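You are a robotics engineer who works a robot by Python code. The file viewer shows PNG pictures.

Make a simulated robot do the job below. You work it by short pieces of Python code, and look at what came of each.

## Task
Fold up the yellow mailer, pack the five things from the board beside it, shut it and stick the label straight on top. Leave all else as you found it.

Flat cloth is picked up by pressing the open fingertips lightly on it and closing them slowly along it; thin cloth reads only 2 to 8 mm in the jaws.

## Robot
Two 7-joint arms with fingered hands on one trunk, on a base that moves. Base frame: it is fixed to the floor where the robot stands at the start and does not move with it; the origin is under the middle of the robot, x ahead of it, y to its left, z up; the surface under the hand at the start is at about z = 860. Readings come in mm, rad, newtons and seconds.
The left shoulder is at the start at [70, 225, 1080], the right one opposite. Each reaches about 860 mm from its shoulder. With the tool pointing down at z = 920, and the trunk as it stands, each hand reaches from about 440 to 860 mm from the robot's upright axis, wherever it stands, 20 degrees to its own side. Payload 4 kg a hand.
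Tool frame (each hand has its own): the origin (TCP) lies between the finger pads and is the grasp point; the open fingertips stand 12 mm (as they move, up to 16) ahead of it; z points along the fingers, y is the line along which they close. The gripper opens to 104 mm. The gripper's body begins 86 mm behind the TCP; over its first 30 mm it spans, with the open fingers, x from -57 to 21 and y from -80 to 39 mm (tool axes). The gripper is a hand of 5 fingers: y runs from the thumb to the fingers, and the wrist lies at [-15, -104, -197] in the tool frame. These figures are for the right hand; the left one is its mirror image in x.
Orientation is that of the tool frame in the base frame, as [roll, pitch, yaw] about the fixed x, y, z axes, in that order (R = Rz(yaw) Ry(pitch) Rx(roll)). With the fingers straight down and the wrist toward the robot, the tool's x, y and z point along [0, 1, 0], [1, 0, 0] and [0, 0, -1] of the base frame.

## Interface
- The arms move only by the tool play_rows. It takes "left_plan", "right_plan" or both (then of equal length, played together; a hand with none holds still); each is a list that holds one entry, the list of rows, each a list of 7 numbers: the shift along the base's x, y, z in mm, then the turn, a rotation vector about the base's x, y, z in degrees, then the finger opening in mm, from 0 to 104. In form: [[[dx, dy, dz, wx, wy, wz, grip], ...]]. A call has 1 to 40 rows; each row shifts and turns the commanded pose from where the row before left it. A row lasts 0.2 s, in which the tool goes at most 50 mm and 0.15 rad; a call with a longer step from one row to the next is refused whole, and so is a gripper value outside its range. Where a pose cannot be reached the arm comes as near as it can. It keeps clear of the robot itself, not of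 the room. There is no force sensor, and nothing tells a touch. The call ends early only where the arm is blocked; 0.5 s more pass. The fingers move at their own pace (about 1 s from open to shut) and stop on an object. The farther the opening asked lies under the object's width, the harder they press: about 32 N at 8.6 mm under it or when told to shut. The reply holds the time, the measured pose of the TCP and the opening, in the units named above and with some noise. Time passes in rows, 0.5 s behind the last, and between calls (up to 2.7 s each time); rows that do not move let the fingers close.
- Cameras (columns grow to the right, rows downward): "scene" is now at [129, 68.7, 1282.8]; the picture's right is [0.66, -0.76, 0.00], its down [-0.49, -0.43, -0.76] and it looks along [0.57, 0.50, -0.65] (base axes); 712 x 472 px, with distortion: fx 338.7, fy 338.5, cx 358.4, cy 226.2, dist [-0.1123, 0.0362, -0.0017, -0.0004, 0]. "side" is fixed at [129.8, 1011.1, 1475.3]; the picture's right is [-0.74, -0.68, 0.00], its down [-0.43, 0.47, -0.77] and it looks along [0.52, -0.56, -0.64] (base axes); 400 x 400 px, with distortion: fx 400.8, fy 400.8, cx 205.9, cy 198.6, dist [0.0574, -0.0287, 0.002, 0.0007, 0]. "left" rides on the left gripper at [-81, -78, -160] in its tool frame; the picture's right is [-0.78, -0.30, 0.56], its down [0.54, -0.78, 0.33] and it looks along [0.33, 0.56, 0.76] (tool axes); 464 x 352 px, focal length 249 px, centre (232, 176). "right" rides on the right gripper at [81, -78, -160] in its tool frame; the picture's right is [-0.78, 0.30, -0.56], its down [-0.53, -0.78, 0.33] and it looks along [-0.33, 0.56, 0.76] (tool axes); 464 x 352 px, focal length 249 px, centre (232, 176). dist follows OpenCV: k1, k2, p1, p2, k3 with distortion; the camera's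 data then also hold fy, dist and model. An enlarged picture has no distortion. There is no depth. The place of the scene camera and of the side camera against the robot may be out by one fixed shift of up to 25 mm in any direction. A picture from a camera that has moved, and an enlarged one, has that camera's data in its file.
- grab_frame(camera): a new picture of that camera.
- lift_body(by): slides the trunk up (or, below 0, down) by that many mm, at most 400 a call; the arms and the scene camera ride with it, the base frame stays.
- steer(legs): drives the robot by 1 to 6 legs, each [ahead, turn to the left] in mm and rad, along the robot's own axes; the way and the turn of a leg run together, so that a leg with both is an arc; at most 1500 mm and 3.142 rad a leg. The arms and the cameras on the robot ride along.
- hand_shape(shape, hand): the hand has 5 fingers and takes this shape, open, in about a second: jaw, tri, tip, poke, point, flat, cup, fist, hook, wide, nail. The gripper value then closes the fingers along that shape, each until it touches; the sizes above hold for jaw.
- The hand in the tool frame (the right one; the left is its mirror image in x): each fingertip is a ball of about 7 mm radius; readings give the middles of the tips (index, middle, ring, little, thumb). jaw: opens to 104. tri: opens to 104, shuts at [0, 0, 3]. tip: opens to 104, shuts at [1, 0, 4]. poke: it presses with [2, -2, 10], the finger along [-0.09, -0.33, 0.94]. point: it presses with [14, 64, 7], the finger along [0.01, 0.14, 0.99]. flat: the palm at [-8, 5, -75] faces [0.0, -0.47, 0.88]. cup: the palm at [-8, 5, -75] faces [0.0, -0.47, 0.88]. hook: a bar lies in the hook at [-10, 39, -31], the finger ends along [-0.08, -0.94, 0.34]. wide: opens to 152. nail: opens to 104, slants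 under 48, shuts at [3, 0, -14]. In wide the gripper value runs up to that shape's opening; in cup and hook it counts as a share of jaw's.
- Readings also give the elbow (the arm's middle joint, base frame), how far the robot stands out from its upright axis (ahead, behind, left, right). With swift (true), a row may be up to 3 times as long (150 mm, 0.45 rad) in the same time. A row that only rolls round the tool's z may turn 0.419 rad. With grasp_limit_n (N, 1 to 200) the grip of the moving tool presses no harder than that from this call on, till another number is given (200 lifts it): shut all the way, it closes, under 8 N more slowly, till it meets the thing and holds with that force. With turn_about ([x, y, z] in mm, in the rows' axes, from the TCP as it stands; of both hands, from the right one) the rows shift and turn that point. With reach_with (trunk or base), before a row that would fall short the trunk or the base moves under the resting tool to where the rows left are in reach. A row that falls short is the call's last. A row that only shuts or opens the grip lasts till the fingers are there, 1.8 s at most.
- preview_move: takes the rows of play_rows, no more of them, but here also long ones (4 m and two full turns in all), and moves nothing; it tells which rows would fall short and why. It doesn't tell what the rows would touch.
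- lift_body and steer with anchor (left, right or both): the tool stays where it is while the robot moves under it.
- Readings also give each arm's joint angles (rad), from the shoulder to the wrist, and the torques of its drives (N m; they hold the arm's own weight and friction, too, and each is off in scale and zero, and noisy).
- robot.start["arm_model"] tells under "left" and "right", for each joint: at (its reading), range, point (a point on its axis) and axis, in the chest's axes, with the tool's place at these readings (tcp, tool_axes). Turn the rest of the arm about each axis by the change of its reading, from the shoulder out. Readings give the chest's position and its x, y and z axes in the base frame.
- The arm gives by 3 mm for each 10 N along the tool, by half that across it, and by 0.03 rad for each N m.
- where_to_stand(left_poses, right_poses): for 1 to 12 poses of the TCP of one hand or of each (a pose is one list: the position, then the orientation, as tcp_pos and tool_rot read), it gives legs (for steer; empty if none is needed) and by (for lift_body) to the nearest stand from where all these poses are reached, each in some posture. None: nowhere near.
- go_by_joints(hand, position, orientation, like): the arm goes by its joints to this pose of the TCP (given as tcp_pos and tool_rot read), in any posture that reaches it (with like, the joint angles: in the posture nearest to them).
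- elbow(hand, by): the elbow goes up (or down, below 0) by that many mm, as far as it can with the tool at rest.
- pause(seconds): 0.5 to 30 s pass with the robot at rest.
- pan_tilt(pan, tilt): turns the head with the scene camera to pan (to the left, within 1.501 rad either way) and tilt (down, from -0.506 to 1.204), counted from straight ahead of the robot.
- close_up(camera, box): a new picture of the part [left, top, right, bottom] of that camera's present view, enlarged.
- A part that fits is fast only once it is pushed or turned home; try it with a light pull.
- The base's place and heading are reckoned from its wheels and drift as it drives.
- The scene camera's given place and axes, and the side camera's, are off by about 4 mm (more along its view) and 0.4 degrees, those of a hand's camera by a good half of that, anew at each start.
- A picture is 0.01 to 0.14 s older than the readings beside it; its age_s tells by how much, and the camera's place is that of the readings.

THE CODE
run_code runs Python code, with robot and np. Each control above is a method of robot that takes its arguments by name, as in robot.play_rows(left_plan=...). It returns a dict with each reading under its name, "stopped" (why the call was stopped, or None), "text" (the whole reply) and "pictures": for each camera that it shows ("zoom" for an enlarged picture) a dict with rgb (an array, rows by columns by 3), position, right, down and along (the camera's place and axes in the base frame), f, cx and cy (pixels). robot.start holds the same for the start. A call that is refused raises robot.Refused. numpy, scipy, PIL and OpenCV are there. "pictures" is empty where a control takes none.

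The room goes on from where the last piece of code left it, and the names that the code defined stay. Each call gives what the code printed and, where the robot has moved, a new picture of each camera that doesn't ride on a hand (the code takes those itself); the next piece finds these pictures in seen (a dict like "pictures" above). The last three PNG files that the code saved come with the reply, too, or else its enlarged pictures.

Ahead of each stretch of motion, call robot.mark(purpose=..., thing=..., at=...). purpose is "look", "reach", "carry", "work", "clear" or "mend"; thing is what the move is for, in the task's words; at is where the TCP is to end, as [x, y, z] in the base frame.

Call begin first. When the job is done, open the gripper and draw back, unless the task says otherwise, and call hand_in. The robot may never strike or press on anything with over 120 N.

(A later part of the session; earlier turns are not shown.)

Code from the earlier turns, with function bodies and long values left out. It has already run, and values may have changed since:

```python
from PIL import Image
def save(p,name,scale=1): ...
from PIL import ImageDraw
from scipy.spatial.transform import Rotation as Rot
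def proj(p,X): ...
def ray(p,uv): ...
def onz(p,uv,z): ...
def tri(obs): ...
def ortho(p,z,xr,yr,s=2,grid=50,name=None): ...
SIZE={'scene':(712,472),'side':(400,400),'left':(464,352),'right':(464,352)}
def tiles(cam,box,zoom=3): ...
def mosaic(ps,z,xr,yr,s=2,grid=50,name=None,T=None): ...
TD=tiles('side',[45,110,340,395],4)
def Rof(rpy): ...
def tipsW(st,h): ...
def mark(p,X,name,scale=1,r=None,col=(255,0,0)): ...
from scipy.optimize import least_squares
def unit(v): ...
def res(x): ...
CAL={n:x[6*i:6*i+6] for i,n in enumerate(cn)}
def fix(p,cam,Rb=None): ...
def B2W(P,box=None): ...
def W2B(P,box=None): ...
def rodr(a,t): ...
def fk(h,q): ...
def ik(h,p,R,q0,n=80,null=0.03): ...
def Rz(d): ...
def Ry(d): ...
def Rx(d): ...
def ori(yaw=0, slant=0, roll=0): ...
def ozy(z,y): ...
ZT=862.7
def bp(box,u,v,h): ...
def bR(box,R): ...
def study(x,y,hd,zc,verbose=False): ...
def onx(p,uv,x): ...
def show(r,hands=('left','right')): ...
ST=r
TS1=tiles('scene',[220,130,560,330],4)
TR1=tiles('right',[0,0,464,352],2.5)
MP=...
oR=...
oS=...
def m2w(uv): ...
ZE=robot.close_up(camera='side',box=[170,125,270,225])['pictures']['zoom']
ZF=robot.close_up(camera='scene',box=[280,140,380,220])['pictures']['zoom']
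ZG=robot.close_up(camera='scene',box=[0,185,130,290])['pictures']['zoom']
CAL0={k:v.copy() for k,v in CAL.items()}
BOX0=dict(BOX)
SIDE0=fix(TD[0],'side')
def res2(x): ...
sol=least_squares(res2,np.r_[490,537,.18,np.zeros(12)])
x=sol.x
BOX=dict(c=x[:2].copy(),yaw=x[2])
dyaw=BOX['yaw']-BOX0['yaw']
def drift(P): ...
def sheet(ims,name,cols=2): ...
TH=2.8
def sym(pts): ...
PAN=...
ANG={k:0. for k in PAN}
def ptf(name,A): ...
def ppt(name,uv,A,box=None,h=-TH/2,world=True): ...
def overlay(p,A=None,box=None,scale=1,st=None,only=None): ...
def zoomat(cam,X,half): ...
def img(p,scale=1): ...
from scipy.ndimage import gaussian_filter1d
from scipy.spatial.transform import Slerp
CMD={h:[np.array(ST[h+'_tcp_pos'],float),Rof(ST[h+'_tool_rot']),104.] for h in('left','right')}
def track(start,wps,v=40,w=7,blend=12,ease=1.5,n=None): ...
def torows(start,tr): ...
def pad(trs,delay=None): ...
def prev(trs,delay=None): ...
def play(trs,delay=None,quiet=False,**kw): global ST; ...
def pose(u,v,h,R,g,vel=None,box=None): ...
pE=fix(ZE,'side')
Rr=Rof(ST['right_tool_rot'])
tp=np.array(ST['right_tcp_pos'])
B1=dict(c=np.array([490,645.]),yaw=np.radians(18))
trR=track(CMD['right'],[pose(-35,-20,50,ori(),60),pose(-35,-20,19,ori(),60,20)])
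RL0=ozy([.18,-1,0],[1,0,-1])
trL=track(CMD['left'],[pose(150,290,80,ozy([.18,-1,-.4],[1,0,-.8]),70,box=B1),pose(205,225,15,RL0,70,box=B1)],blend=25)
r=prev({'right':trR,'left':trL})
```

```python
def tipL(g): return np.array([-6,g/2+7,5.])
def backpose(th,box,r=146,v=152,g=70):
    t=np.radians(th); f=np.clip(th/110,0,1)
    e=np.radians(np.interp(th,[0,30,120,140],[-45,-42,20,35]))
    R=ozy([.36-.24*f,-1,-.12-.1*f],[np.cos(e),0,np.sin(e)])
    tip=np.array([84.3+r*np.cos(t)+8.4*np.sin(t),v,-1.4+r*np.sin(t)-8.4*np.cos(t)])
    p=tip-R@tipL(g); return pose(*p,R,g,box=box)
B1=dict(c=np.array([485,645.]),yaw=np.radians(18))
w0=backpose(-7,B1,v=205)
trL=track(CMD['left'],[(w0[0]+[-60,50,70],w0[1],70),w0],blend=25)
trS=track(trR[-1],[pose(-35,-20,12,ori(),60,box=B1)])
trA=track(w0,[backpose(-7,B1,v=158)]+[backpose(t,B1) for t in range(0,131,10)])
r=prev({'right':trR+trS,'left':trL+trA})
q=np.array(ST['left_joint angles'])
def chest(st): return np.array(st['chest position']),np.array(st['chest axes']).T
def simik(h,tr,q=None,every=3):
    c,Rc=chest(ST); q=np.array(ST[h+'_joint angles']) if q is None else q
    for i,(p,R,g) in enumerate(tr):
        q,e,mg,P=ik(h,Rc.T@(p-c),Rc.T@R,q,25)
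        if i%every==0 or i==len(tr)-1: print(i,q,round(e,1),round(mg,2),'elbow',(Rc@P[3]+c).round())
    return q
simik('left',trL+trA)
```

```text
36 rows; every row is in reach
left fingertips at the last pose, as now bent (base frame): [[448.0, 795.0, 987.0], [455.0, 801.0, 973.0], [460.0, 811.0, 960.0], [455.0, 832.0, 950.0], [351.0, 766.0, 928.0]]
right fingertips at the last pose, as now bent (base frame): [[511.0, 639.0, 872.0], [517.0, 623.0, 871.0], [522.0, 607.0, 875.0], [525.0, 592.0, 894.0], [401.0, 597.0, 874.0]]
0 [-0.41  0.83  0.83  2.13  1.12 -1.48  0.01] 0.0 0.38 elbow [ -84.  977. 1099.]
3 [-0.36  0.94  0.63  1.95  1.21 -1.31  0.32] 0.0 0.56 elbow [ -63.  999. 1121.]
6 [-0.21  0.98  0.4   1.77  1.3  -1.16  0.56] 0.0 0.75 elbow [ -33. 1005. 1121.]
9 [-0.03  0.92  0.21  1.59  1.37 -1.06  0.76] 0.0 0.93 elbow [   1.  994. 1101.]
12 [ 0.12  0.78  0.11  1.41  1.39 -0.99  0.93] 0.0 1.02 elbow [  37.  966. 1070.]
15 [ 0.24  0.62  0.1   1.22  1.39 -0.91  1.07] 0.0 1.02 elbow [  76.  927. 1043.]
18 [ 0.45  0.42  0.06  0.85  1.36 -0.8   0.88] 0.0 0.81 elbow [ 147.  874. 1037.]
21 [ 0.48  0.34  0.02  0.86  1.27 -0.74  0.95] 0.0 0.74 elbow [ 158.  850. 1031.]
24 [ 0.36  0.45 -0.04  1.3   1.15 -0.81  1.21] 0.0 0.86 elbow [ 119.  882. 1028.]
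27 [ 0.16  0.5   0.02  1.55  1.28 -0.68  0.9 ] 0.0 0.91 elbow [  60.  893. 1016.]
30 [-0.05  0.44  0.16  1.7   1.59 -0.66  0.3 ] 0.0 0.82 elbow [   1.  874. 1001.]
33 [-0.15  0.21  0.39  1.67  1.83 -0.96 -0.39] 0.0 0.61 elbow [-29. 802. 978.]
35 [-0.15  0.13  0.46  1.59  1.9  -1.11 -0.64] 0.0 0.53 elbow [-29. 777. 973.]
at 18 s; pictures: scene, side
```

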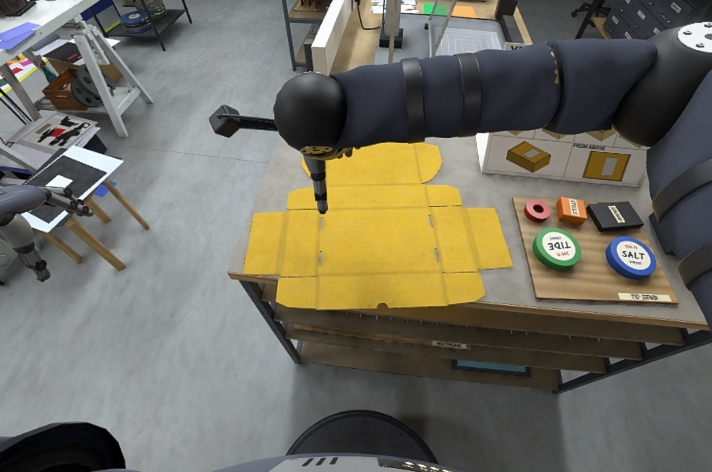

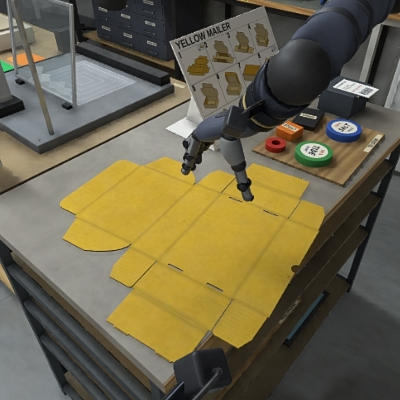

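```python
robot.mark(purpose='reach',thing='the yellow mailer',at=list(trR[-1][0].round()))
play({'right':trR,'left':trL})
print(tipsW(ST,'right'),tipsW(ST,'left'))
def handspheres(h,p,R,g,tips=None):
    s=-1 if h=='left' else 1; out=[]
    def cap(n,a,b,r0,r1=None):
        a=np.array(a,float);b=np.array(b,float);m=max(2,int(np.linalg.norm(b-a)/5)+1)
        for t in np.linspace(0,1,m): out.append((n,a+(b-a)*t,r0+((r1 or r0)-r0)*t))
    y=g/2+7; bump=1-((g-52)/52)**2
    T=np.array([[6,y,3.6+3*bump],[-11,y,4.2+3*bump],[-28,y+.7,0+3*bump],[-43,y*.9+3.7,-12-7*g/104+3*bump],[0,-y-.5,2.5+3*bump]]) if tips is None else np.array(tips)*[s,1,1]
    for n,m,t in zip(('index','middle','ring','little'),[(6,29,-81),(-11,30,-84),(-28,28,-84),(-44,22,-86)],T):
        d=unit(t-np.array(m)); cap(n,m,t-d*18,9.5,8.5); cap(n+'tip',t-d*18,t,8,7)
    tb=np.array([0,-19,-89.]); tm=tb+(T[4]-tb)*.47+[0,-4*(1-g/104),0]; cap('thenar',tb,tm-(tm-tb)*.3,17,15); cap('thumb',tm,T[4]-unit(T[4]-tm)*15,12,9.5); cap('thumbtip',T[4]-unit(T[4]-tm)*15,T[4],8.5,7.5)
    for x in(6,-11,-28,-42): cap('palm',(x,25,-84),(x*.7-5,-50,-128),13,18)
    cap('flange',(-15,-62,-142),(-15,-70,-152),38); cap('wrist',(-15,-104,-197),(-15,-104,-198),46); cap('cam',(88,-88,-174),(88,-89,-175),24); cap('cam',(88,-88,-174),(10,-85,-170),8)
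    return [o[0] for o in out],np.array([o[1] for o in out])*[s,1,1]@R.T+p,np.array([o[2] for o in out])
def polydist(P,poly):
    poly=np.array(poly,float);a=poly;b=np.roll(poly,-1,0);d=b-a
    t=np.clip(((P[:,None,:2]-a)*d).sum(-1)/np.maximum((d*d).sum(-1),1e-9),0,1); e=np.linalg.norm(P[:,None,:2]-(a+t[...,None]*d),axis=-1).min(1)
    x=P[:,None,0];y=P[:,None,1]; ins=(((a[:,1]>y)!=(b[:,1]>y))&(x<d[:,0]*(y-a[:,1])/np.where(d[:,1]==0,1e-9,d[:,1])+a[:,0])).sum(1)%2==1
    return np.where(ins,0,e)
TABLE=[(361.5,836.5),(1000,850.7),(1000,-330),(387,-330)]
def clear(h,ps,A,box=None,thr=6,other=None,tips=None):
    N,C,r=handspheres(h,ps[0],ps[1],ps[2],tips); Cb=W2B(C,box)-[0,0,ZT]; out={}
    def rec(k,d):
        for i in np.argsort(d)[:60]:
            if d[i]<thr and (k,N[i]) not in out: out[(k,N[i])]=round(float(d[i]),1)
    for k in PAN:
        R,t=ptf(k,A); Q=(Cb-t)@R; rec(k,np.hypot(polydist(Q,PAN[k][3]),np.maximum(0,np.abs(Q[:,2]+TH/2)-TH/2))-r)
    rec('TABLE',np.hypot(polydist(C,TABLE),np.maximum(0,np.abs(C[:,2]-847.5)-12.5))-r)
    if other is not None:
        N2,C2,r2=handspheres('left' if h=='right' else 'right',other[0],other[1],other[2]); D=np.linalg.norm(C[:,None]-C2,axis=-1)-r[:,None]-r2
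        if D.min()<30: i,j=np.unravel_index(D.argmin(),D.shape); out[('OTHER '+N2[j],N[i])]=round(float(D.min()),1)
    return ' '.join(f'{a}/{b}:{d}' for (a,b),d in out.items())
def drawhand(im,p,h,st,scale=1):
    d=ImageDraw.Draw(im,'RGBA');N,C,r=handspheres(h,np.array(st[h+'_tcp_pos']),Rof(st[h+'_tool_rot']),st[h+'_grip_width'],st[h+'_fingertips'])
    for c,rr in list(zip(C,r))[::2]:
        u,v=proj(p,c)[0]*scale;k=rr*p['f']*scale/np.dot(c-p['position'],p['along']);d.ellipse([u-k,v-k,u+k,v+k],outline=(255,0,0,90))
    return im
a=zoomat('side',CMD['right'][0]+[0,0,110],160);b=zoomat('scene',CMD['left'][0]+[-60,60,30],160)
sheet([drawhand(img(a,1.7),a,'right',ST,1.7),drawhand(img(b,1.2),b,'left',ST,1.2)],'z1.png')
```

```text
t 22.4 stopped: None base [-39.2, 498.3, 0.075] chest z 1298.4
left [611.0, 889.7, 862.8] [-1.73, 0.776, -2.599] grip 70.0 jaw 
   q [0.534, 0.22, 0.49, 0.794, 0.979, -0.963, 0.74] tau [14.17, 5.22, 2.06, 6.02, 0.85, 0.24, -0.01] elbow [179.9, 823.4, 1034.8]
right [458.8, 513.6, 882.0] [3.142, 0.005, 1.743] grip 59.2 jaw 
   q [1.363, 0.349, -2.032, 1.775, -2.62, 1.136, -1.367] tau [17.14, 0.04, 5.51, 1.5, -0.73, 0.03, -0.03] elbow [354.6, 206.0, 1225.2]
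left off [ 0.27 -1.75  1.51] [ 0.21 -0.18 -0.32] tips [[-6.9, 42.3, 4.1], [10.4, 41.9, 4.4], [27.5, 43.1, -0.1], [42.7, 43.9, -12.7], [-0.4, -43.6, 3.3]]
right off [0.52 0.55 0.3 ] [-0.29 -0.03 -0.31] tips [[6.2, 37.3, 3.6], [-10.8, 36.8, 4.2], [-27.7, 37.5, -0.6], [-43.6, 40.5, -12.7], [0.4, -38.5, 3.4]]
[[494.49 526.08 878.35]
 [496.91 509.24 877.84]
 [500.49 492.74 882.72]
 [506.17 477.65 894.9 ]
 [420.8  507.38 878.61]] [[639.29 909.86 837.36]
 [628.69 903.05 825.49]
 [616.13 900.89 813.18]
 [599.62 905.61 803.39]
 [590.99 865.76 893.43]]
at 22 s; pictures: scene, side, z1.png
```

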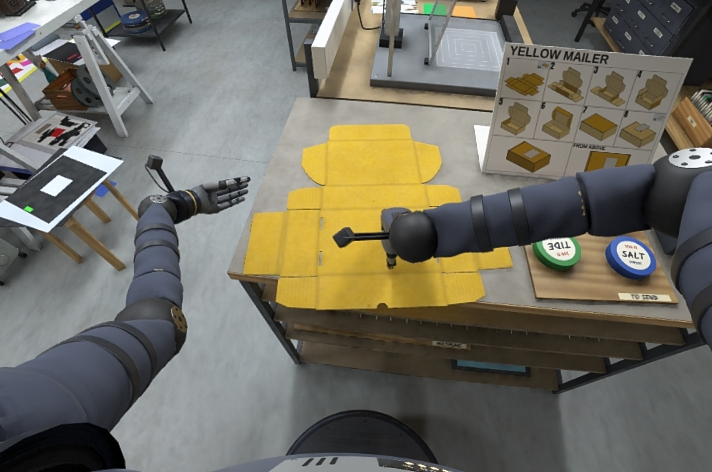

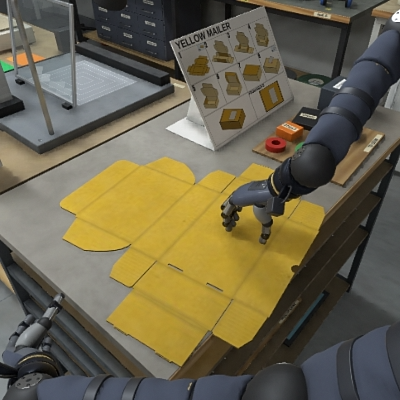

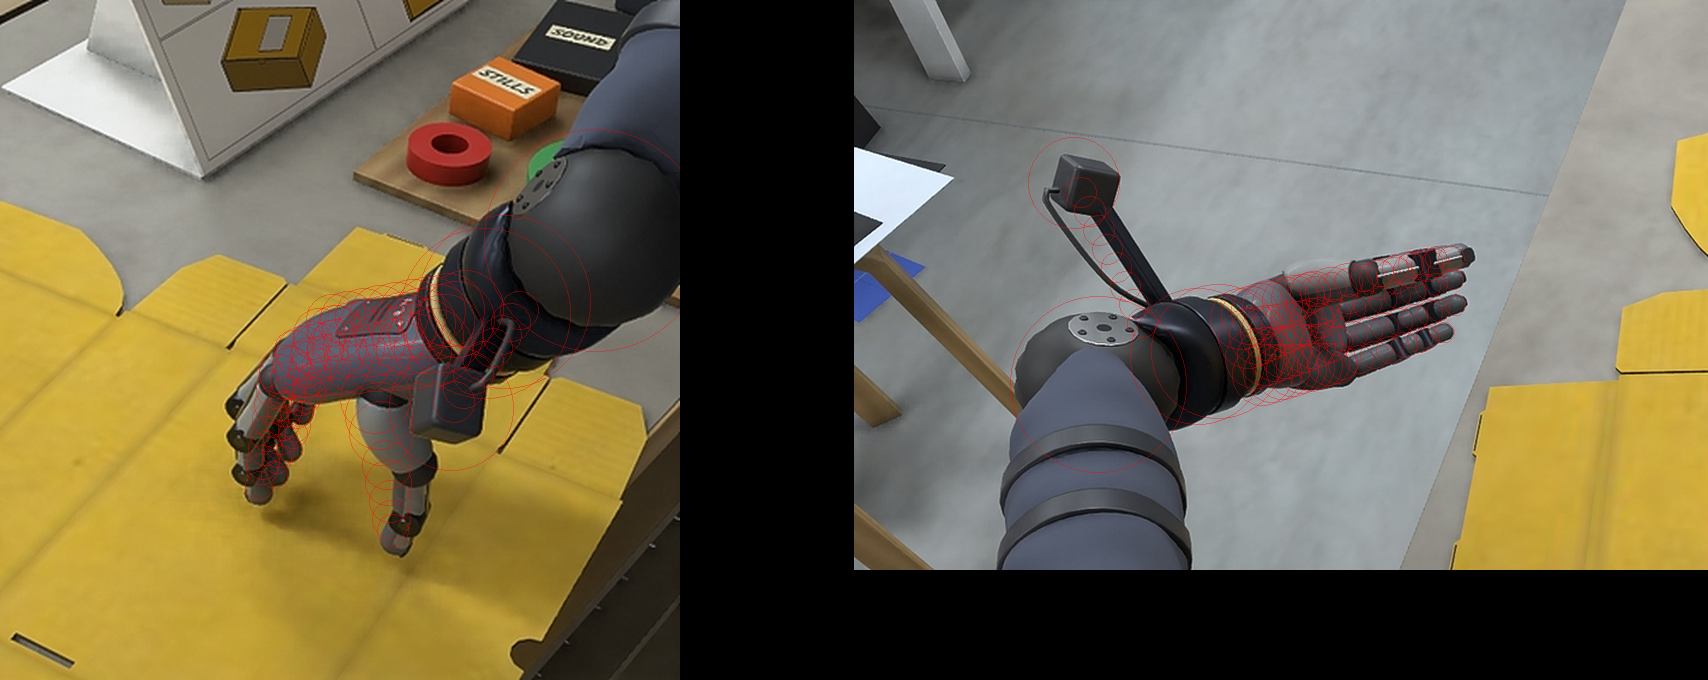

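```python
robot.mark(purpose='reach',thing='the yellow mailer',at=list(bp(BOX,-35,-20,8).round()))
t0=np.array(ST['right_joint torques'])
play({'right':track(CMD['right'],[pose(-35,-20,8,ori(),60)],v=6,ease=1)})
def force(h,st,t0):
    c,Rc=chest(st);pp,RR,P,A=fk(h,np.array(st[h+'_joint angles']));J=np.cross(A,pp-P)/1000
    return Rc@np.linalg.lstsq(J,-(np.array(st[h+'_joint torques'])-t0),rcond=None)[0]
print(force('right',ST,t0)); print(tipsW(ST,'right'))
a=zoomat('side',CMD['right'][0]+[0,0,60],90);b=robot.grab_frame(camera='right')['pictures']['right'];c=zoomat('left',CMD['right'][0]+[0,0,60],110)
HA,HB,HC,HST=a,b,c,ST
sheet([img(a,2),img(b,2),img(c,2),img(robot.grab_frame(camera='left')['pictures']['left'],2)],'z1.png')
```

```text
t 23.4 stopped: None base [-39.2, 498.3, 0.075] chest z 1299.1
left [609.0, 890.1, 863.3] [-1.731, 0.775, -2.597] grip 70.0 jaw 
   q [0.531, 0.22, 0.49, 0.801, 0.976, -0.965, 0.745] tau [14.39, 5.26, 2.25, 6.03, 0.85, 0.14, -0.01] elbow [177.0, 822.4, 1030.1]
right [458.7, 514.1, 873.1] [3.138, 0.0, 1.743] grip 59.6 jaw 
   q [1.346, 0.344, -2.037, 1.754, -2.639, 1.126, -1.361] tau [14.41, 0.11, 3.59, 1.62, -0.17, -0.2, -0.06] elbow [353.4, 208.7, 1220.0]
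left off [-1.73 -1.35  2.01] [ 0.21 -0.11 -0.17] tips 
right off [0.42 1.05 2.4 ] [ 0.04 -0.2  -0.31] tips [[6.2, 37.3, 3.6], [-10.8, 36.8, 4.2], [-27.7, 37.5, -0.6], [-43.6, 40.5, -12.7], [0.4, -38.5, 3.4]]
[ 0.83 -0.07  5.44]
[[494.4  526.6  869.63]
 [496.82 509.77 869.03]
 [500.39 493.24 873.83]
 [506.03 478.08 885.95]
 [420.71 507.9  869.56]]
at 23 s; pictures: scene, side, z1.png
```

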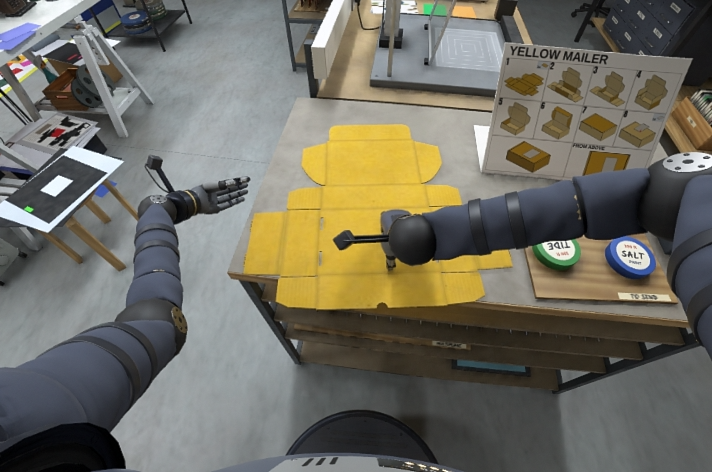

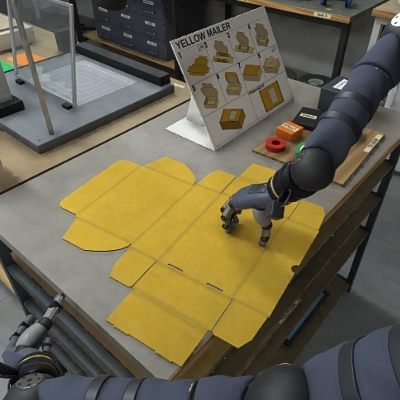

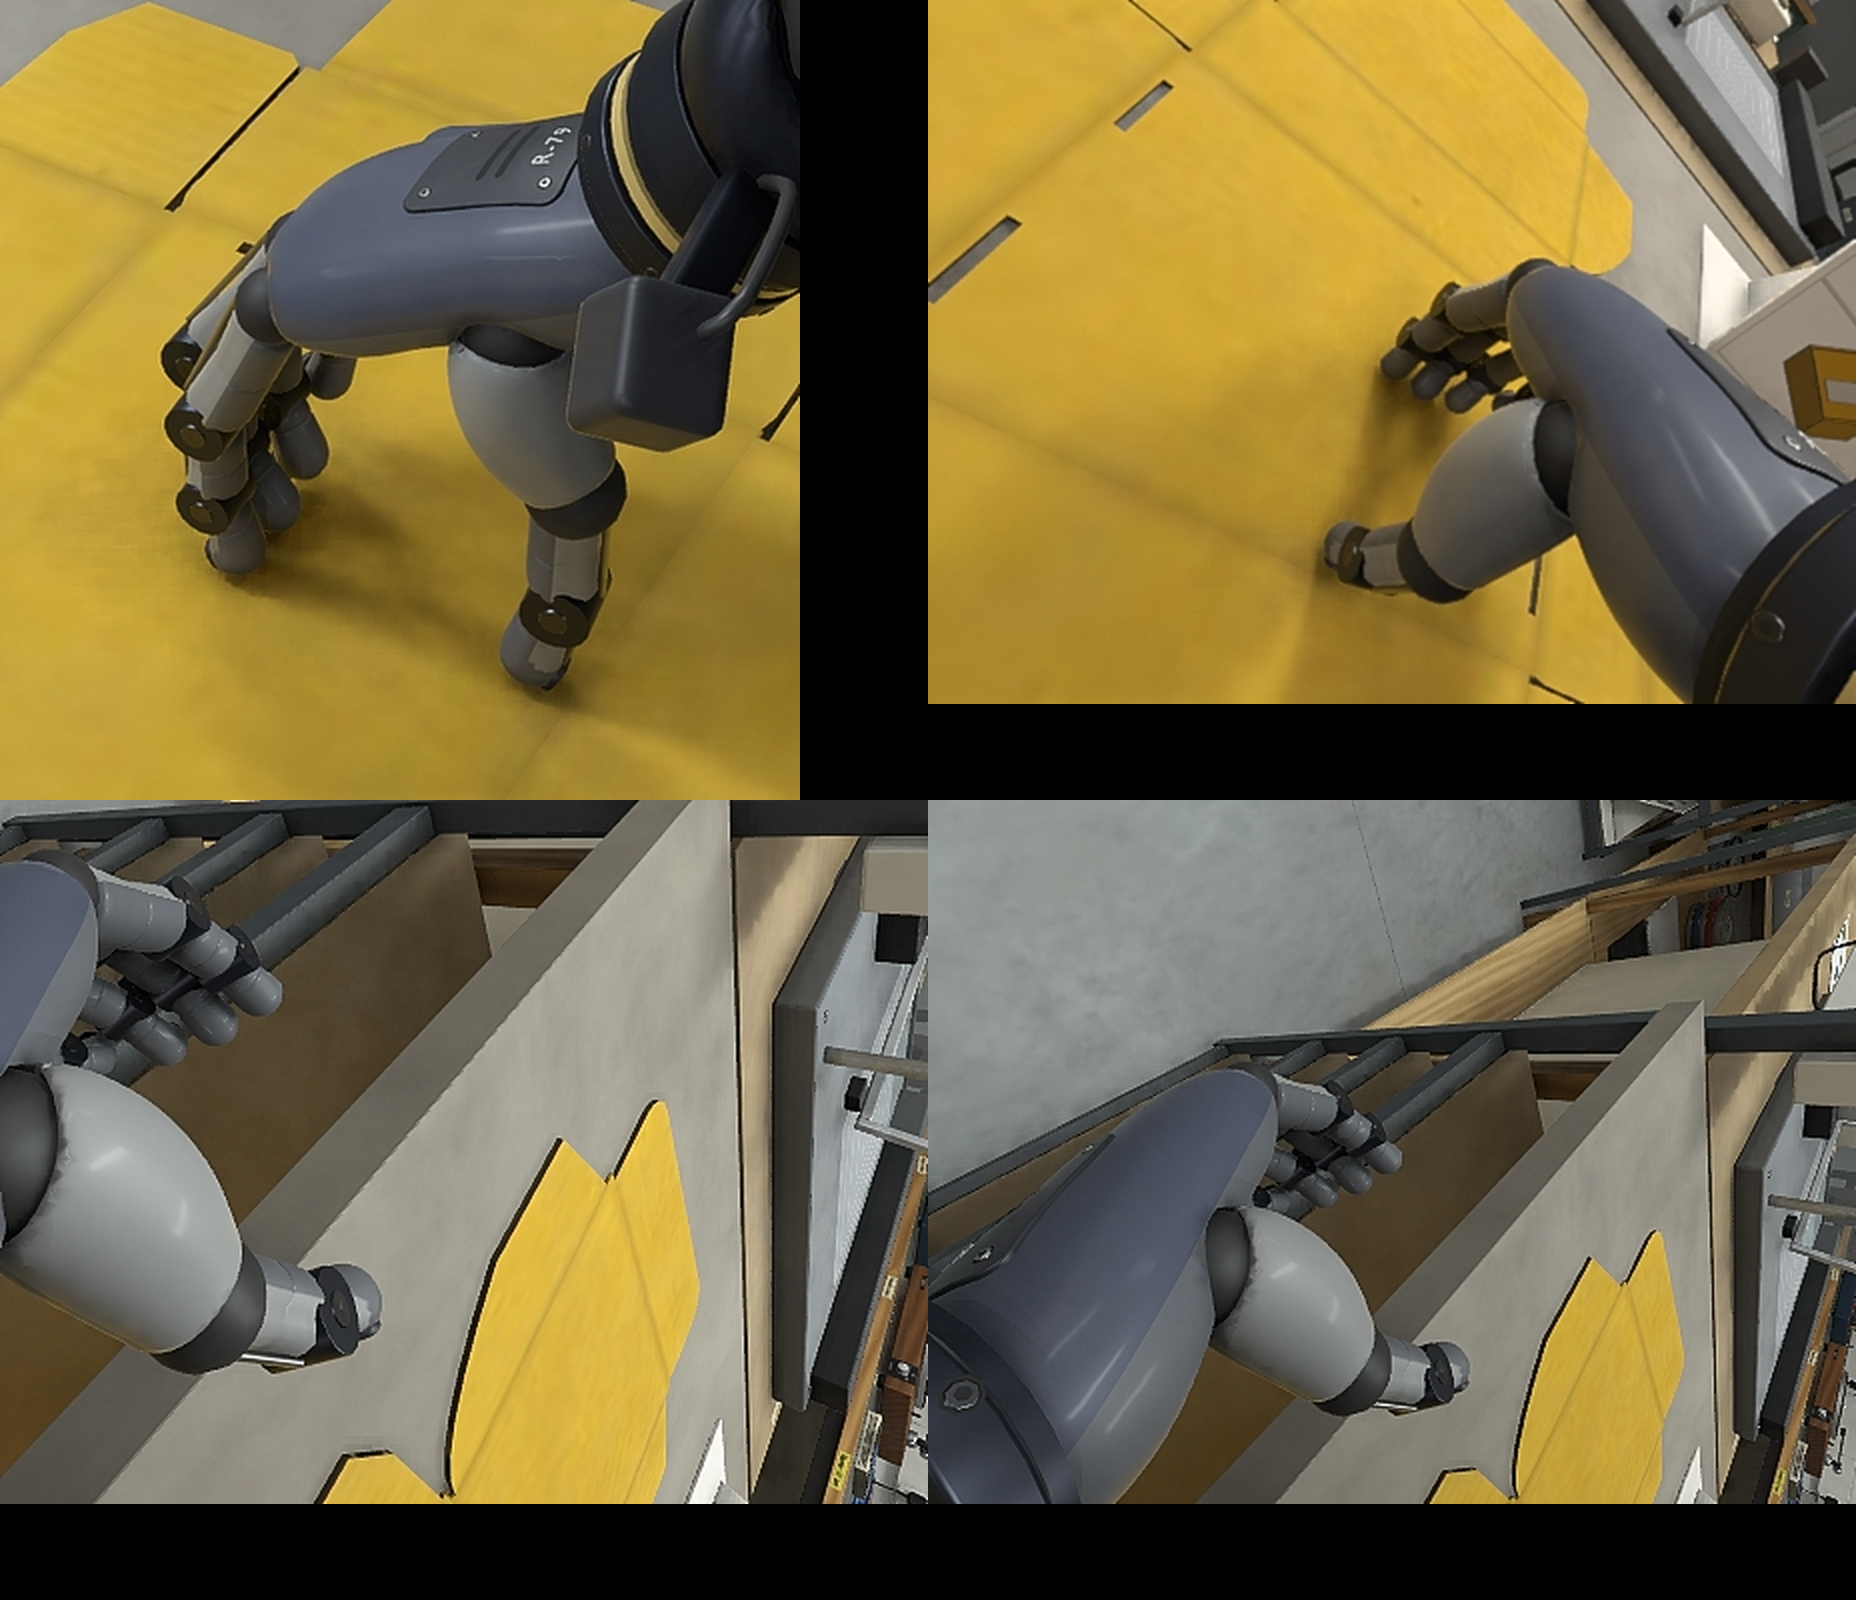

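```python
Rr=Rof(HST['right_tool_rot']);tp=np.array(HST['right_tcp_pos'])
for n,a,b in[('iMCP',(268,300),(1535,290)),('iPIP',(192,436),(1443,303)),('iDIP',(202,511),(1405,335)),('tbase',(510,335),(1560,455)),('tMCP',(577,500),(1440,555)),('tIP',(553,622),(1350,558))]:
    X,e=tri([(HA,np.array(a)/2),(HB,(np.array(b)-[928,0])/2)]);print(n,Rr.T@(X-tp),np.round(e,1))
```

```text
iMCP [  8.83  30.82 -79.7 ] [1.1 1.1]
iPIP [ 14.5   45.2  -37.02] [0.2 0.2]
iDIP [ 13.17  42.18 -12.99] [0.7 0.7]
tbase [  8.99 -27.19 -96.68] [1.2 1.2]
tMCP [ -1.74 -42.63 -49.43] [0.9 0.9]
tIP [  9.01 -46.08 -21.62] [0.2 0.2]
at 23 s; pictures: none, as the robot has not moved
```

```python
def handspheres(h,p,R,g,tips=None):
    s=-1 if h=='left' else 1; out=[]
    def cap(n,a,b,r0,r1=None):
        a=np.array(a,float);b=np.array(b,float);m=max(2,int(np.linalg.norm(b-a)/5)+1)
        for t in np.linspace(0,1,m): out.append((n,a+(b-a)*t,r0+((r1 or r0)-r0)*t))
    y=g/2+7; I=lambda *v: np.interp(g,[0,60,104],v)
    T=np.array([[6,y,3.7],[-11,y,4.2],[-28,y+.7,-.3],[-43,I(10,40.5,57),I(-12,-12.7,-19)],[0,-y-1,3.2]]) if tips is None else np.array(tips)*[s,1,1]
    for n,m,t,dy,dz in zip(('index','middle','ring','little'),[(7,30,-80),(-11,31,-83),(-28,28,-83),(-44,22,-84)],T,(0,4,0,-6),(0,-1,-3,-10)):
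        pip=np.array([m[0],I(35,45,45)+dy,I(-34,-37,-39)+dz]); dip=t+[0,I(13,5,-5.5),I(-13,-17,-19)]
        cap(n,m,pip,9.5,9); cap(n,pip,dip,9,8); cap(n+'tip',dip,t,7.5,7)
    tb=np.array([6,-26,-95.]); tm=np.array([-2,I(-34,-42.6,-41),I(-46,-49,-48)]); ti=T[4]+[0,I(-16,-7.5,7),I(-20,-25,-23)]
    cap('thenar',tb,tm-(tm-tb)*.35,17,16); cap('thumb',tm,ti,11.5,9.5); cap('thumbtip',ti,T[4],8.5,7.5)
    for x in(6,-11,-28,-42): cap('palm',(x,25,-84),(x*.7-5,-50,-128),13,18)
    cap('flange',(-15,-62,-142),(-15,-70,-152),37); cap('wrist',(-15,-104,-197),(-15,-104,-198),46); cap('cam',(86,-85,-170),(86,-86,-171),23); cap('cam',(86,-85,-170),(10,-80,-165),8)
    return [o[0] for o in out],np.array([o[1] for o in out])*[s,1,1]@R.T+p,np.array([o[2] for o in out])
def tipL(g): return np.array([-6,g/2+7,4.])
def AA(**k): a=dict(ANG);a.update(k);return a
hold=pose(-35,-20,8,ori(),60,box=B1)
for f in np.linspace(0,1,6):
    bb=dict(c=BOX['c']*(1-f)+B1['c']*f,yaw=BOX['yaw']*(1-f)+B1['yaw']*f); print(f,clear('left',CMD['left'],ANG,bb,thr=12))
for v in(190,170,160,155): print('v',v,clear('left',backpose(-7,B1,v=v),ANG,B1,thr=8))
for t in range(0,131,10): print(t,clear('left',backpose(t,B1,v=157 if t<15 else 152),AA(back=t),B1,other=hold,thr=5),'| R:',clear('right',hold,AA(back=t),B1,thr=5).replace('floor','fl'))
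```

```text
0.0 
0.2 
0.4 
0.6000000000000001 
0.8 
1.0 
v 190 
v 170 
v 160 
v 155 
0 flL/index:-2.1 flL/indextip:-0.6 | R: fl/middletip:-3.2 fl/indextip:-2.7 fl/thumbtip:-2.7 fl/ringtip:1.3 front/thumbtip:4.8 TABLE/middletip:-0.5 TABLE/indextip:0.0 TABLE/thumbtip:0.0 TABLE/ringtip:4.0
10 flL/index:-3.3 flL/indextip:-1.5 | R: fl/middletip:-3.2 fl/indextip:-2.7 fl/thumbtip:-2.7 fl/ringtip:1.3 front/thumbtip:4.8 TABLE/middletip:-0.5 TABLE/indextip:0.0 TABLE/thumbtip:0.0 TABLE/ringtip:4.0
20 flL/index:-5.5 flL/indextip:-2.2 flL/middle:4.5 | R: fl/middletip:-3.2 fl/indextip:-2.7 fl/thumbtip:-2.7 fl/ringtip:1.3 front/thumbtip:4.8 TABLE/middletip:-0.5 TABLE/indextip:0.0 TABLE/thumbtip:0.0 TABLE/ringtip:4.0
30 flL/index:-6.6 flL/indextip:-2.7 flL/middle:1.4 flL/middletip:2.6 | R: fl/middletip:-3.2 fl/indextip:-2.7 fl/thumbtip:-2.7 fl/ringtip:1.3 front/thumbtip:4.8 TABLE/middletip:-0.5 TABLE/indextip:0.0 TABLE/thumbtip:0.0 TABLE/ringtip:4.0
40 flL/index:-7.3 flL/indextip:-3.1 flL/middle:0.1 flL/middletip:1.4 | R: fl/middletip:-3.2 fl/indextip:-2.7 fl/thumbtip:-2.7 fl/ringtip:1.3 front/thumbtip:4.8 TABLE/middletip:-0.5 TABLE/indextip:0.0 TABLE/thumbtip:0.0 TABLE/ringtip:4.0
50 flL/index:-7.4 flL/indextip:-3.1 flL/middle:-0.8 flL/middletip:0.5 flL/ringtip:4.9 | R: fl/middletip:-3.2 fl/indextip:-2.7 fl/thumbtip:-2.7 fl/ringtip:1.3 front/thumbtip:4.8 TABLE/middletip:-0.5 TABLE/indextip:0.0 TABLE/thumbtip:0.0 TABLE/ringtip:4.0
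60 flL/index:-7.0 flL/indextip:-2.9 flL/middle:-1.3 flL/middletip:-0.2 flL/ringtip:3.7 | R: fl/middletip:-3.2 fl/indextip:-2.7 fl/thumbtip:-2.7 fl/ringtip:1.3 front/thumbtip:4.8 TABLE/middletip:-0.5 TABLE/indextip:0.0 TABLE/thumbtip:0.0 TABLE/ringtip:4.0
70 flL/index:-6.2 flL/indextip:-2.4 flL/middle:-1.6 flL/middletip:-0.6 flL/ringtip:2.2 | R: fl/middletip:-3.2 fl/indextip:-2.7 fl/thumbtip:-2.7 fl/ringtip:1.3 front/thumbtip:4.8 TABLE/middletip:-0.5 TABLE/indextip:0.0 TABLE/thumbtip:0.0 TABLE/ringtip:4.0
80 flL/index:-5.0 flL/indextip:-1.7 flL/middle:-1.6 flL/middletip:-0.8 flL/ringtip:0.9 | R: fl/middletip:-3.2 fl/indextip:-2.7 fl/thumbtip:-2.7 fl/ringtip:1.3 front/thumbtip:4.8 TABLE/middletip:-0.5 TABLE/indextip:0.0 TABLE/thumbtip:0.0 TABLE/ringtip:4.0
90 flL/index:-3.4 flL/middle:-1.3 flL/middletip:-0.8 flL/indextip:-0.7 flL/ringtip:-0.4 | R: fl/middletip:-3.2 fl/indextip:-2.7 fl/thumbtip:-2.7 fl/ringtip:1.3 front/thumbtip:4.8 TABLE/middletip:-0.5 TABLE/indextip:0.0 TABLE/thumbtip:0.0 TABLE/ringtip:4.0
100 flL/ringtip:-1.9 flL/index:-1.6 flL/middle:-1.2 flL/middletip:-1.1 flL/indextip:-0.0 | R: fl/middletip:-3.2 fl/indextip:-2.7 fl/thumbtip:-2.7 fl/ringtip:1.3 front/thumbtip:4.8 TABLE/middletip:-0.5 TABLE/indextip:0.0 TABLE/thumbtip:0.0 TABLE/ringtip:4.0
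110 flL/ringtip:-3.4 flL/middletip:-2.0 flL/middle:-1.0 flL/indextip:-0.0 flL/index:0.3 | R: fl/middletip:-3.2 fl/indextip:-2.7 fl/thumbtip:-2.7 fl/ringtip:1.3 front/thumbtip:4.8 TABLE/middletip:-0.5 TABLE/indextip:0.0 TABLE/thumbtip:0.0 TABLE/ringtip:4.0
120 flL/ringtip:-5.0 flL/middletip:-2.9 flL/middle:-1.2 flL/indextip:0.0 flL/index:1.5 flL/ring:4.8 | R: fl/middletip:-3.2 fl/indextip:-2.7 fl/thumbtip:-2.7 fl/ringtip:1.3 front/thumbtip:4.8 TABLE/middletip:-0.5 TABLE/indextip:0.0 TABLE/thumbtip:0.0 TABLE/ringtip:4.0
130 flL/ringtip:-6.2 flL/middletip:-3.6 flL/middle:-1.2 flL/indextip:0.0 flL/index:2.4 flL/ring:4.5 | R: fl/middletip:-3.2 fl/indextip:-2.7 fl/thumbtip:-2.7 fl/ringtip:1.3 front/thumbtip:4.8 lid/middle:-2.7 lid/palm:-2.2 lid/ring:-0.4 lid/index:0.0 lid/flange:3.0 lid/little:3.6 tuck/wrist:-9.7 tuck/flange:2.9 TABLE/middletip:-0.5 TABLE/indextip:0.0 TABLE/thumbtip:0.0 TABLE/ringtip:4.0
at 23 s; pictures: none, as the robot has not moved
```

```python
robot.mark(purpose='work',thing='the yellow mailer',at=list(hold[0].round()))
play({'right':track(CMD['right'],[hold],v=22,ease=2)})
def views(A=None,box=None,X=None,half=300,cams=('scene','side'),name='v.png',over=True):
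    box=box or BOX; X=bp(box,40,0,40) if X is None else X; ims=[]; global VP; VP={}
    for c in cams:
        p=zoomat(c,X,half) if c in('scene','side') else robot.grab_frame(camera=c)['pictures'][c]
        sc={'scene':1.5,'side':1.78,'left':2,'right':2}[c]; VP[c]=(p,sc)
        ims.append(overlay(p,A,box,sc,ST) if over else img(p,sc))
    for c,i in zip(cams,ims): i.save(c+'_v.png')
def smos(name='o1.png',cam='scene',xr=(280,920),yr=(300,960),z=None):
    p=fix(robot.grab_frame(camera=cam)['pictures'][cam],cam); uv=proj(p,[[x,y,ZT] for x in xr for y in yr]); W,H=SIZE[cam]
    T_=[fix(t,cam) for t in tiles(cam,[max(0,uv[:,0].min()),max(0,uv[:,1].min()),min(W,uv[:,0].max()),min(H,uv[:,1].max())],3.5)]
    mosaic(T_,z or ZT,xr,yr,2,name=name); return T_
smos(); views(box=B1,cams=('side','left'))
```

```text
t 25.2 stopped: None base [-39.2, 498.3, 0.075] chest z 1297.5
left [609.0, 888.3, 863.6] [-1.732, 0.774, -2.599] grip 70.0 jaw 
   q [0.531, 0.22, 0.489, 0.801, 0.976, -0.965, 0.745] tau [15.17, 6.23, 2.44, 5.43, 0.95, 0.19, -0.04] elbow [177.0, 822.4, 1030.1]
right [458.9, 612.2, 875.6] [3.136, 0.008, 1.875] grip 59.9 jaw 
   q [1.326, 0.094, -2.002, 1.534, -2.555, 1.075, -1.478] tau [14.24, -2.57, 3.54, 1.27, -0.03, -0.76, -0.03] elbow [356.9, 289.9, 1210.8]
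left off [-1.73 -3.15  2.31] [ 0.22 -0.04 -0.24] tips 
right off [ 1.01 -2.96  4.9 ] [-0.34 -0.44 -0.57] tips [[6.2, 37.3, 3.6], [-10.8, 36.8, 4.2], [-27.7, 37.5, -0.6], [-43.6, 40.5, -12.7], [0.4, -38.5, 3.4]]
at 25 s; pictures: scene, side, o1.png, side_v.png, left_v.png
```

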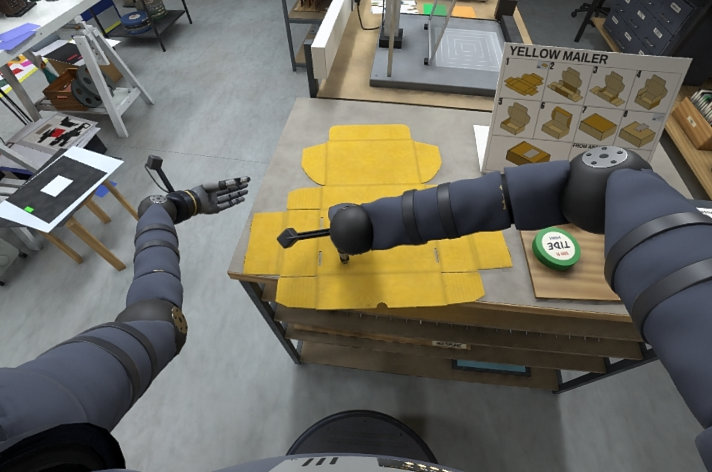

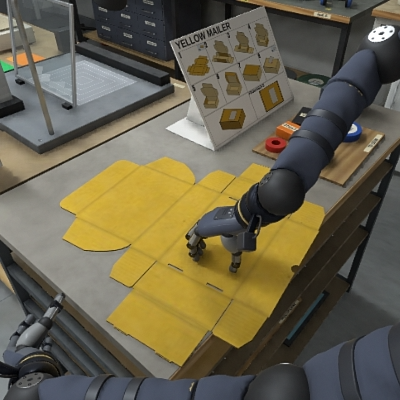

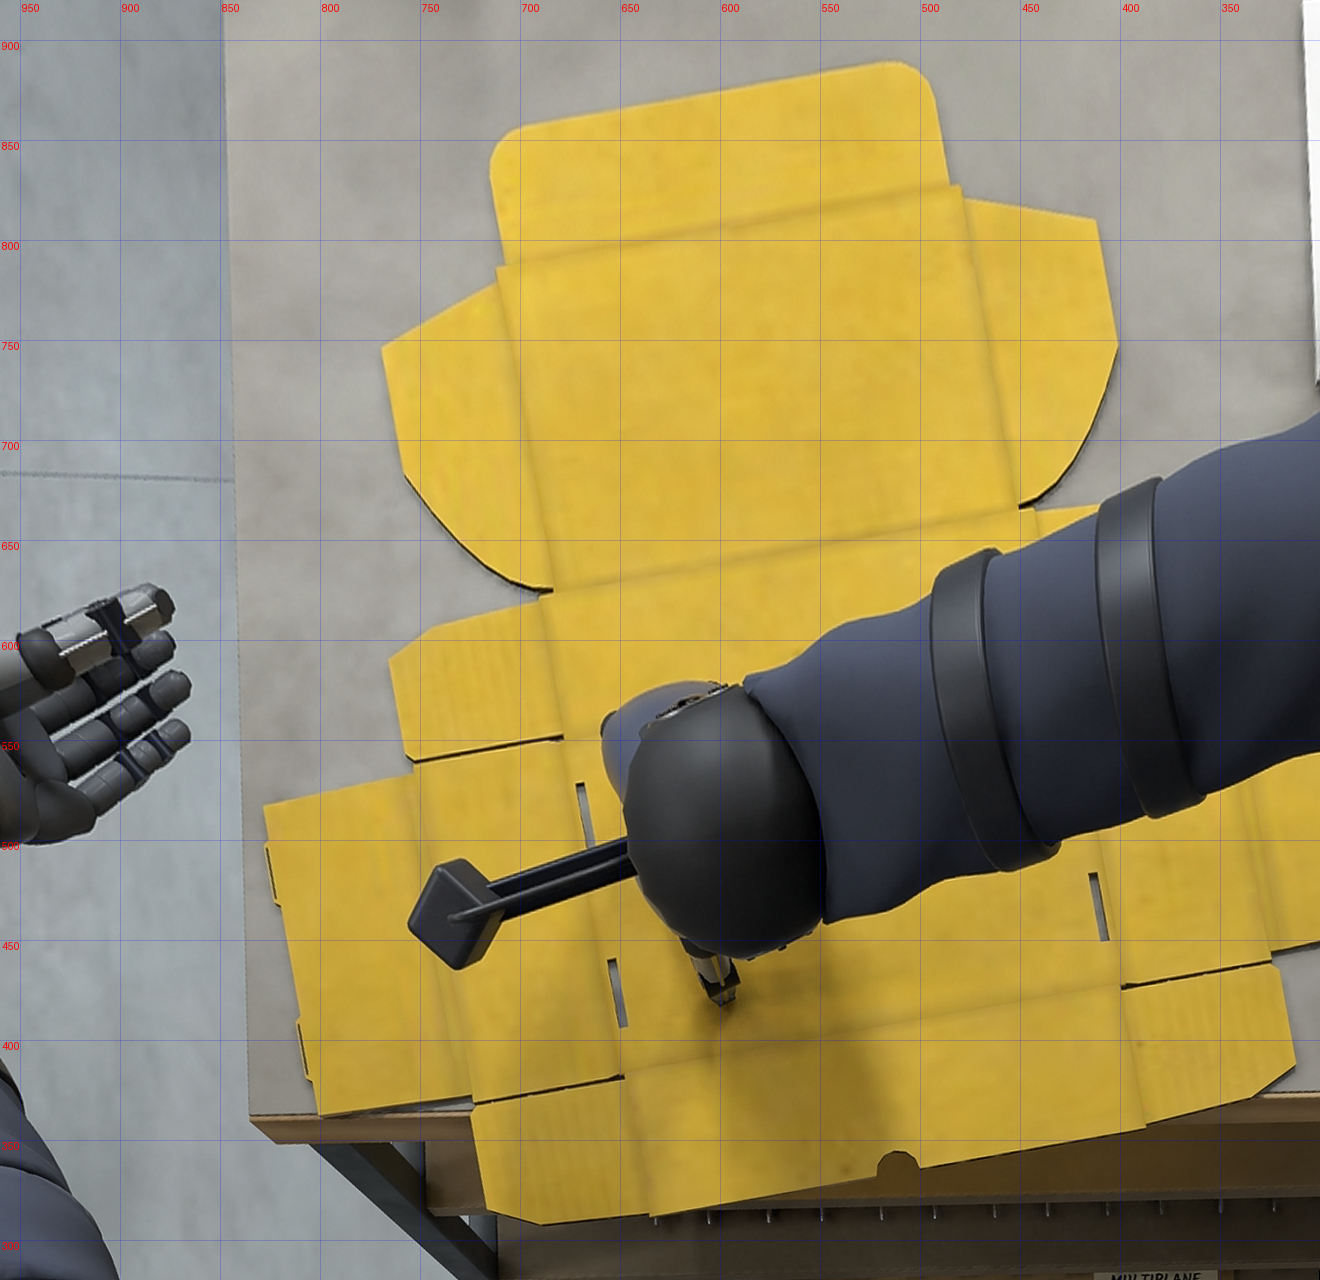

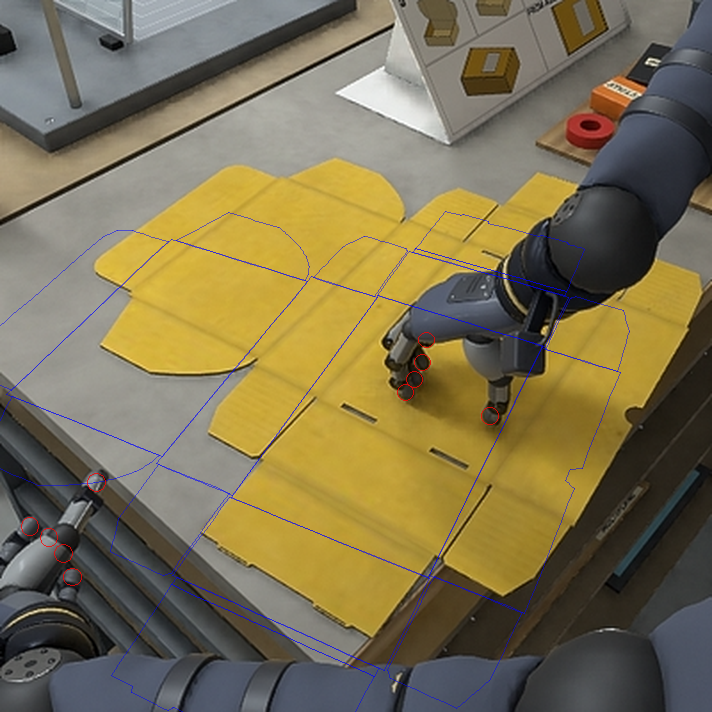

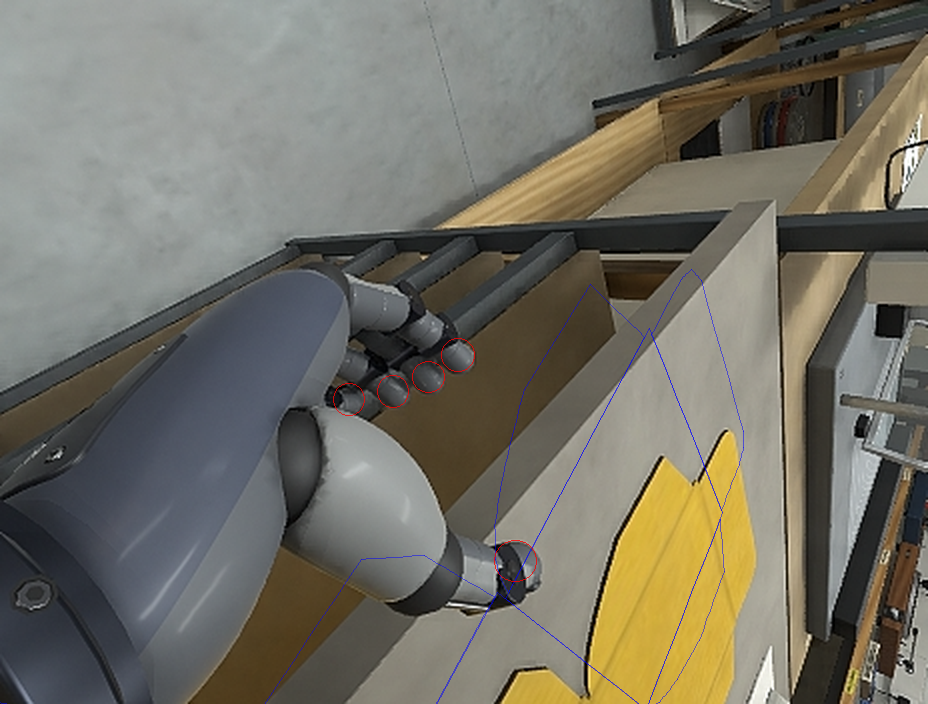

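```python
for st in(HST,ST):
    c,Rc=chest(st);pp,RR,P,A=fk('right',np.array(st['right_joint angles']));print('fk',pp,Rc@pp+c,c,st['right_tcp_pos'],force('right',st,t0))
for i in range(4):
    g=robot.grab_frame(camera='right'); print(g['text'][:200].replace('\n',' | '),g.get('right_tcp_pos'),g['pictures']['right']['position'])
a=zoomat('side',np.array(ST['right_tcp_pos'])+[0,0,20],70)
mosaic([HB],ZT,(380,700),(450,770),2.5,name='o1.png');mosaic([g['pictures']['right']],ZT,(380,700),(450,770),2.5,name='o2.png')
overlay(a,ANG,BOX,2,ST).save('z1.png')
```

```text
fk [ 505.52  -23.14 -424.5 ] [458.64 513.57 874.95] [ -47.5  499.7 1299.1] [458.7, 514.1, 873.1] [ 0.83 -0.07  5.44]
fk [ 512.16   75.76 -424.32] [458.25 610.94 873.58] [ -47.3  497.7 1297.5] [458.9, 612.2, 875.6] [-1.79 -6.37 10.  ]
taken None [ 360.5  665.9 1034.4]
taken None [ 360.5  665.9 1034.4]
taken None [ 360.5  665.9 1034.4]
taken None [ 360.5  665.9 1034.4]
at 25 s; pictures: o1.png, o2.png, z1.png
```

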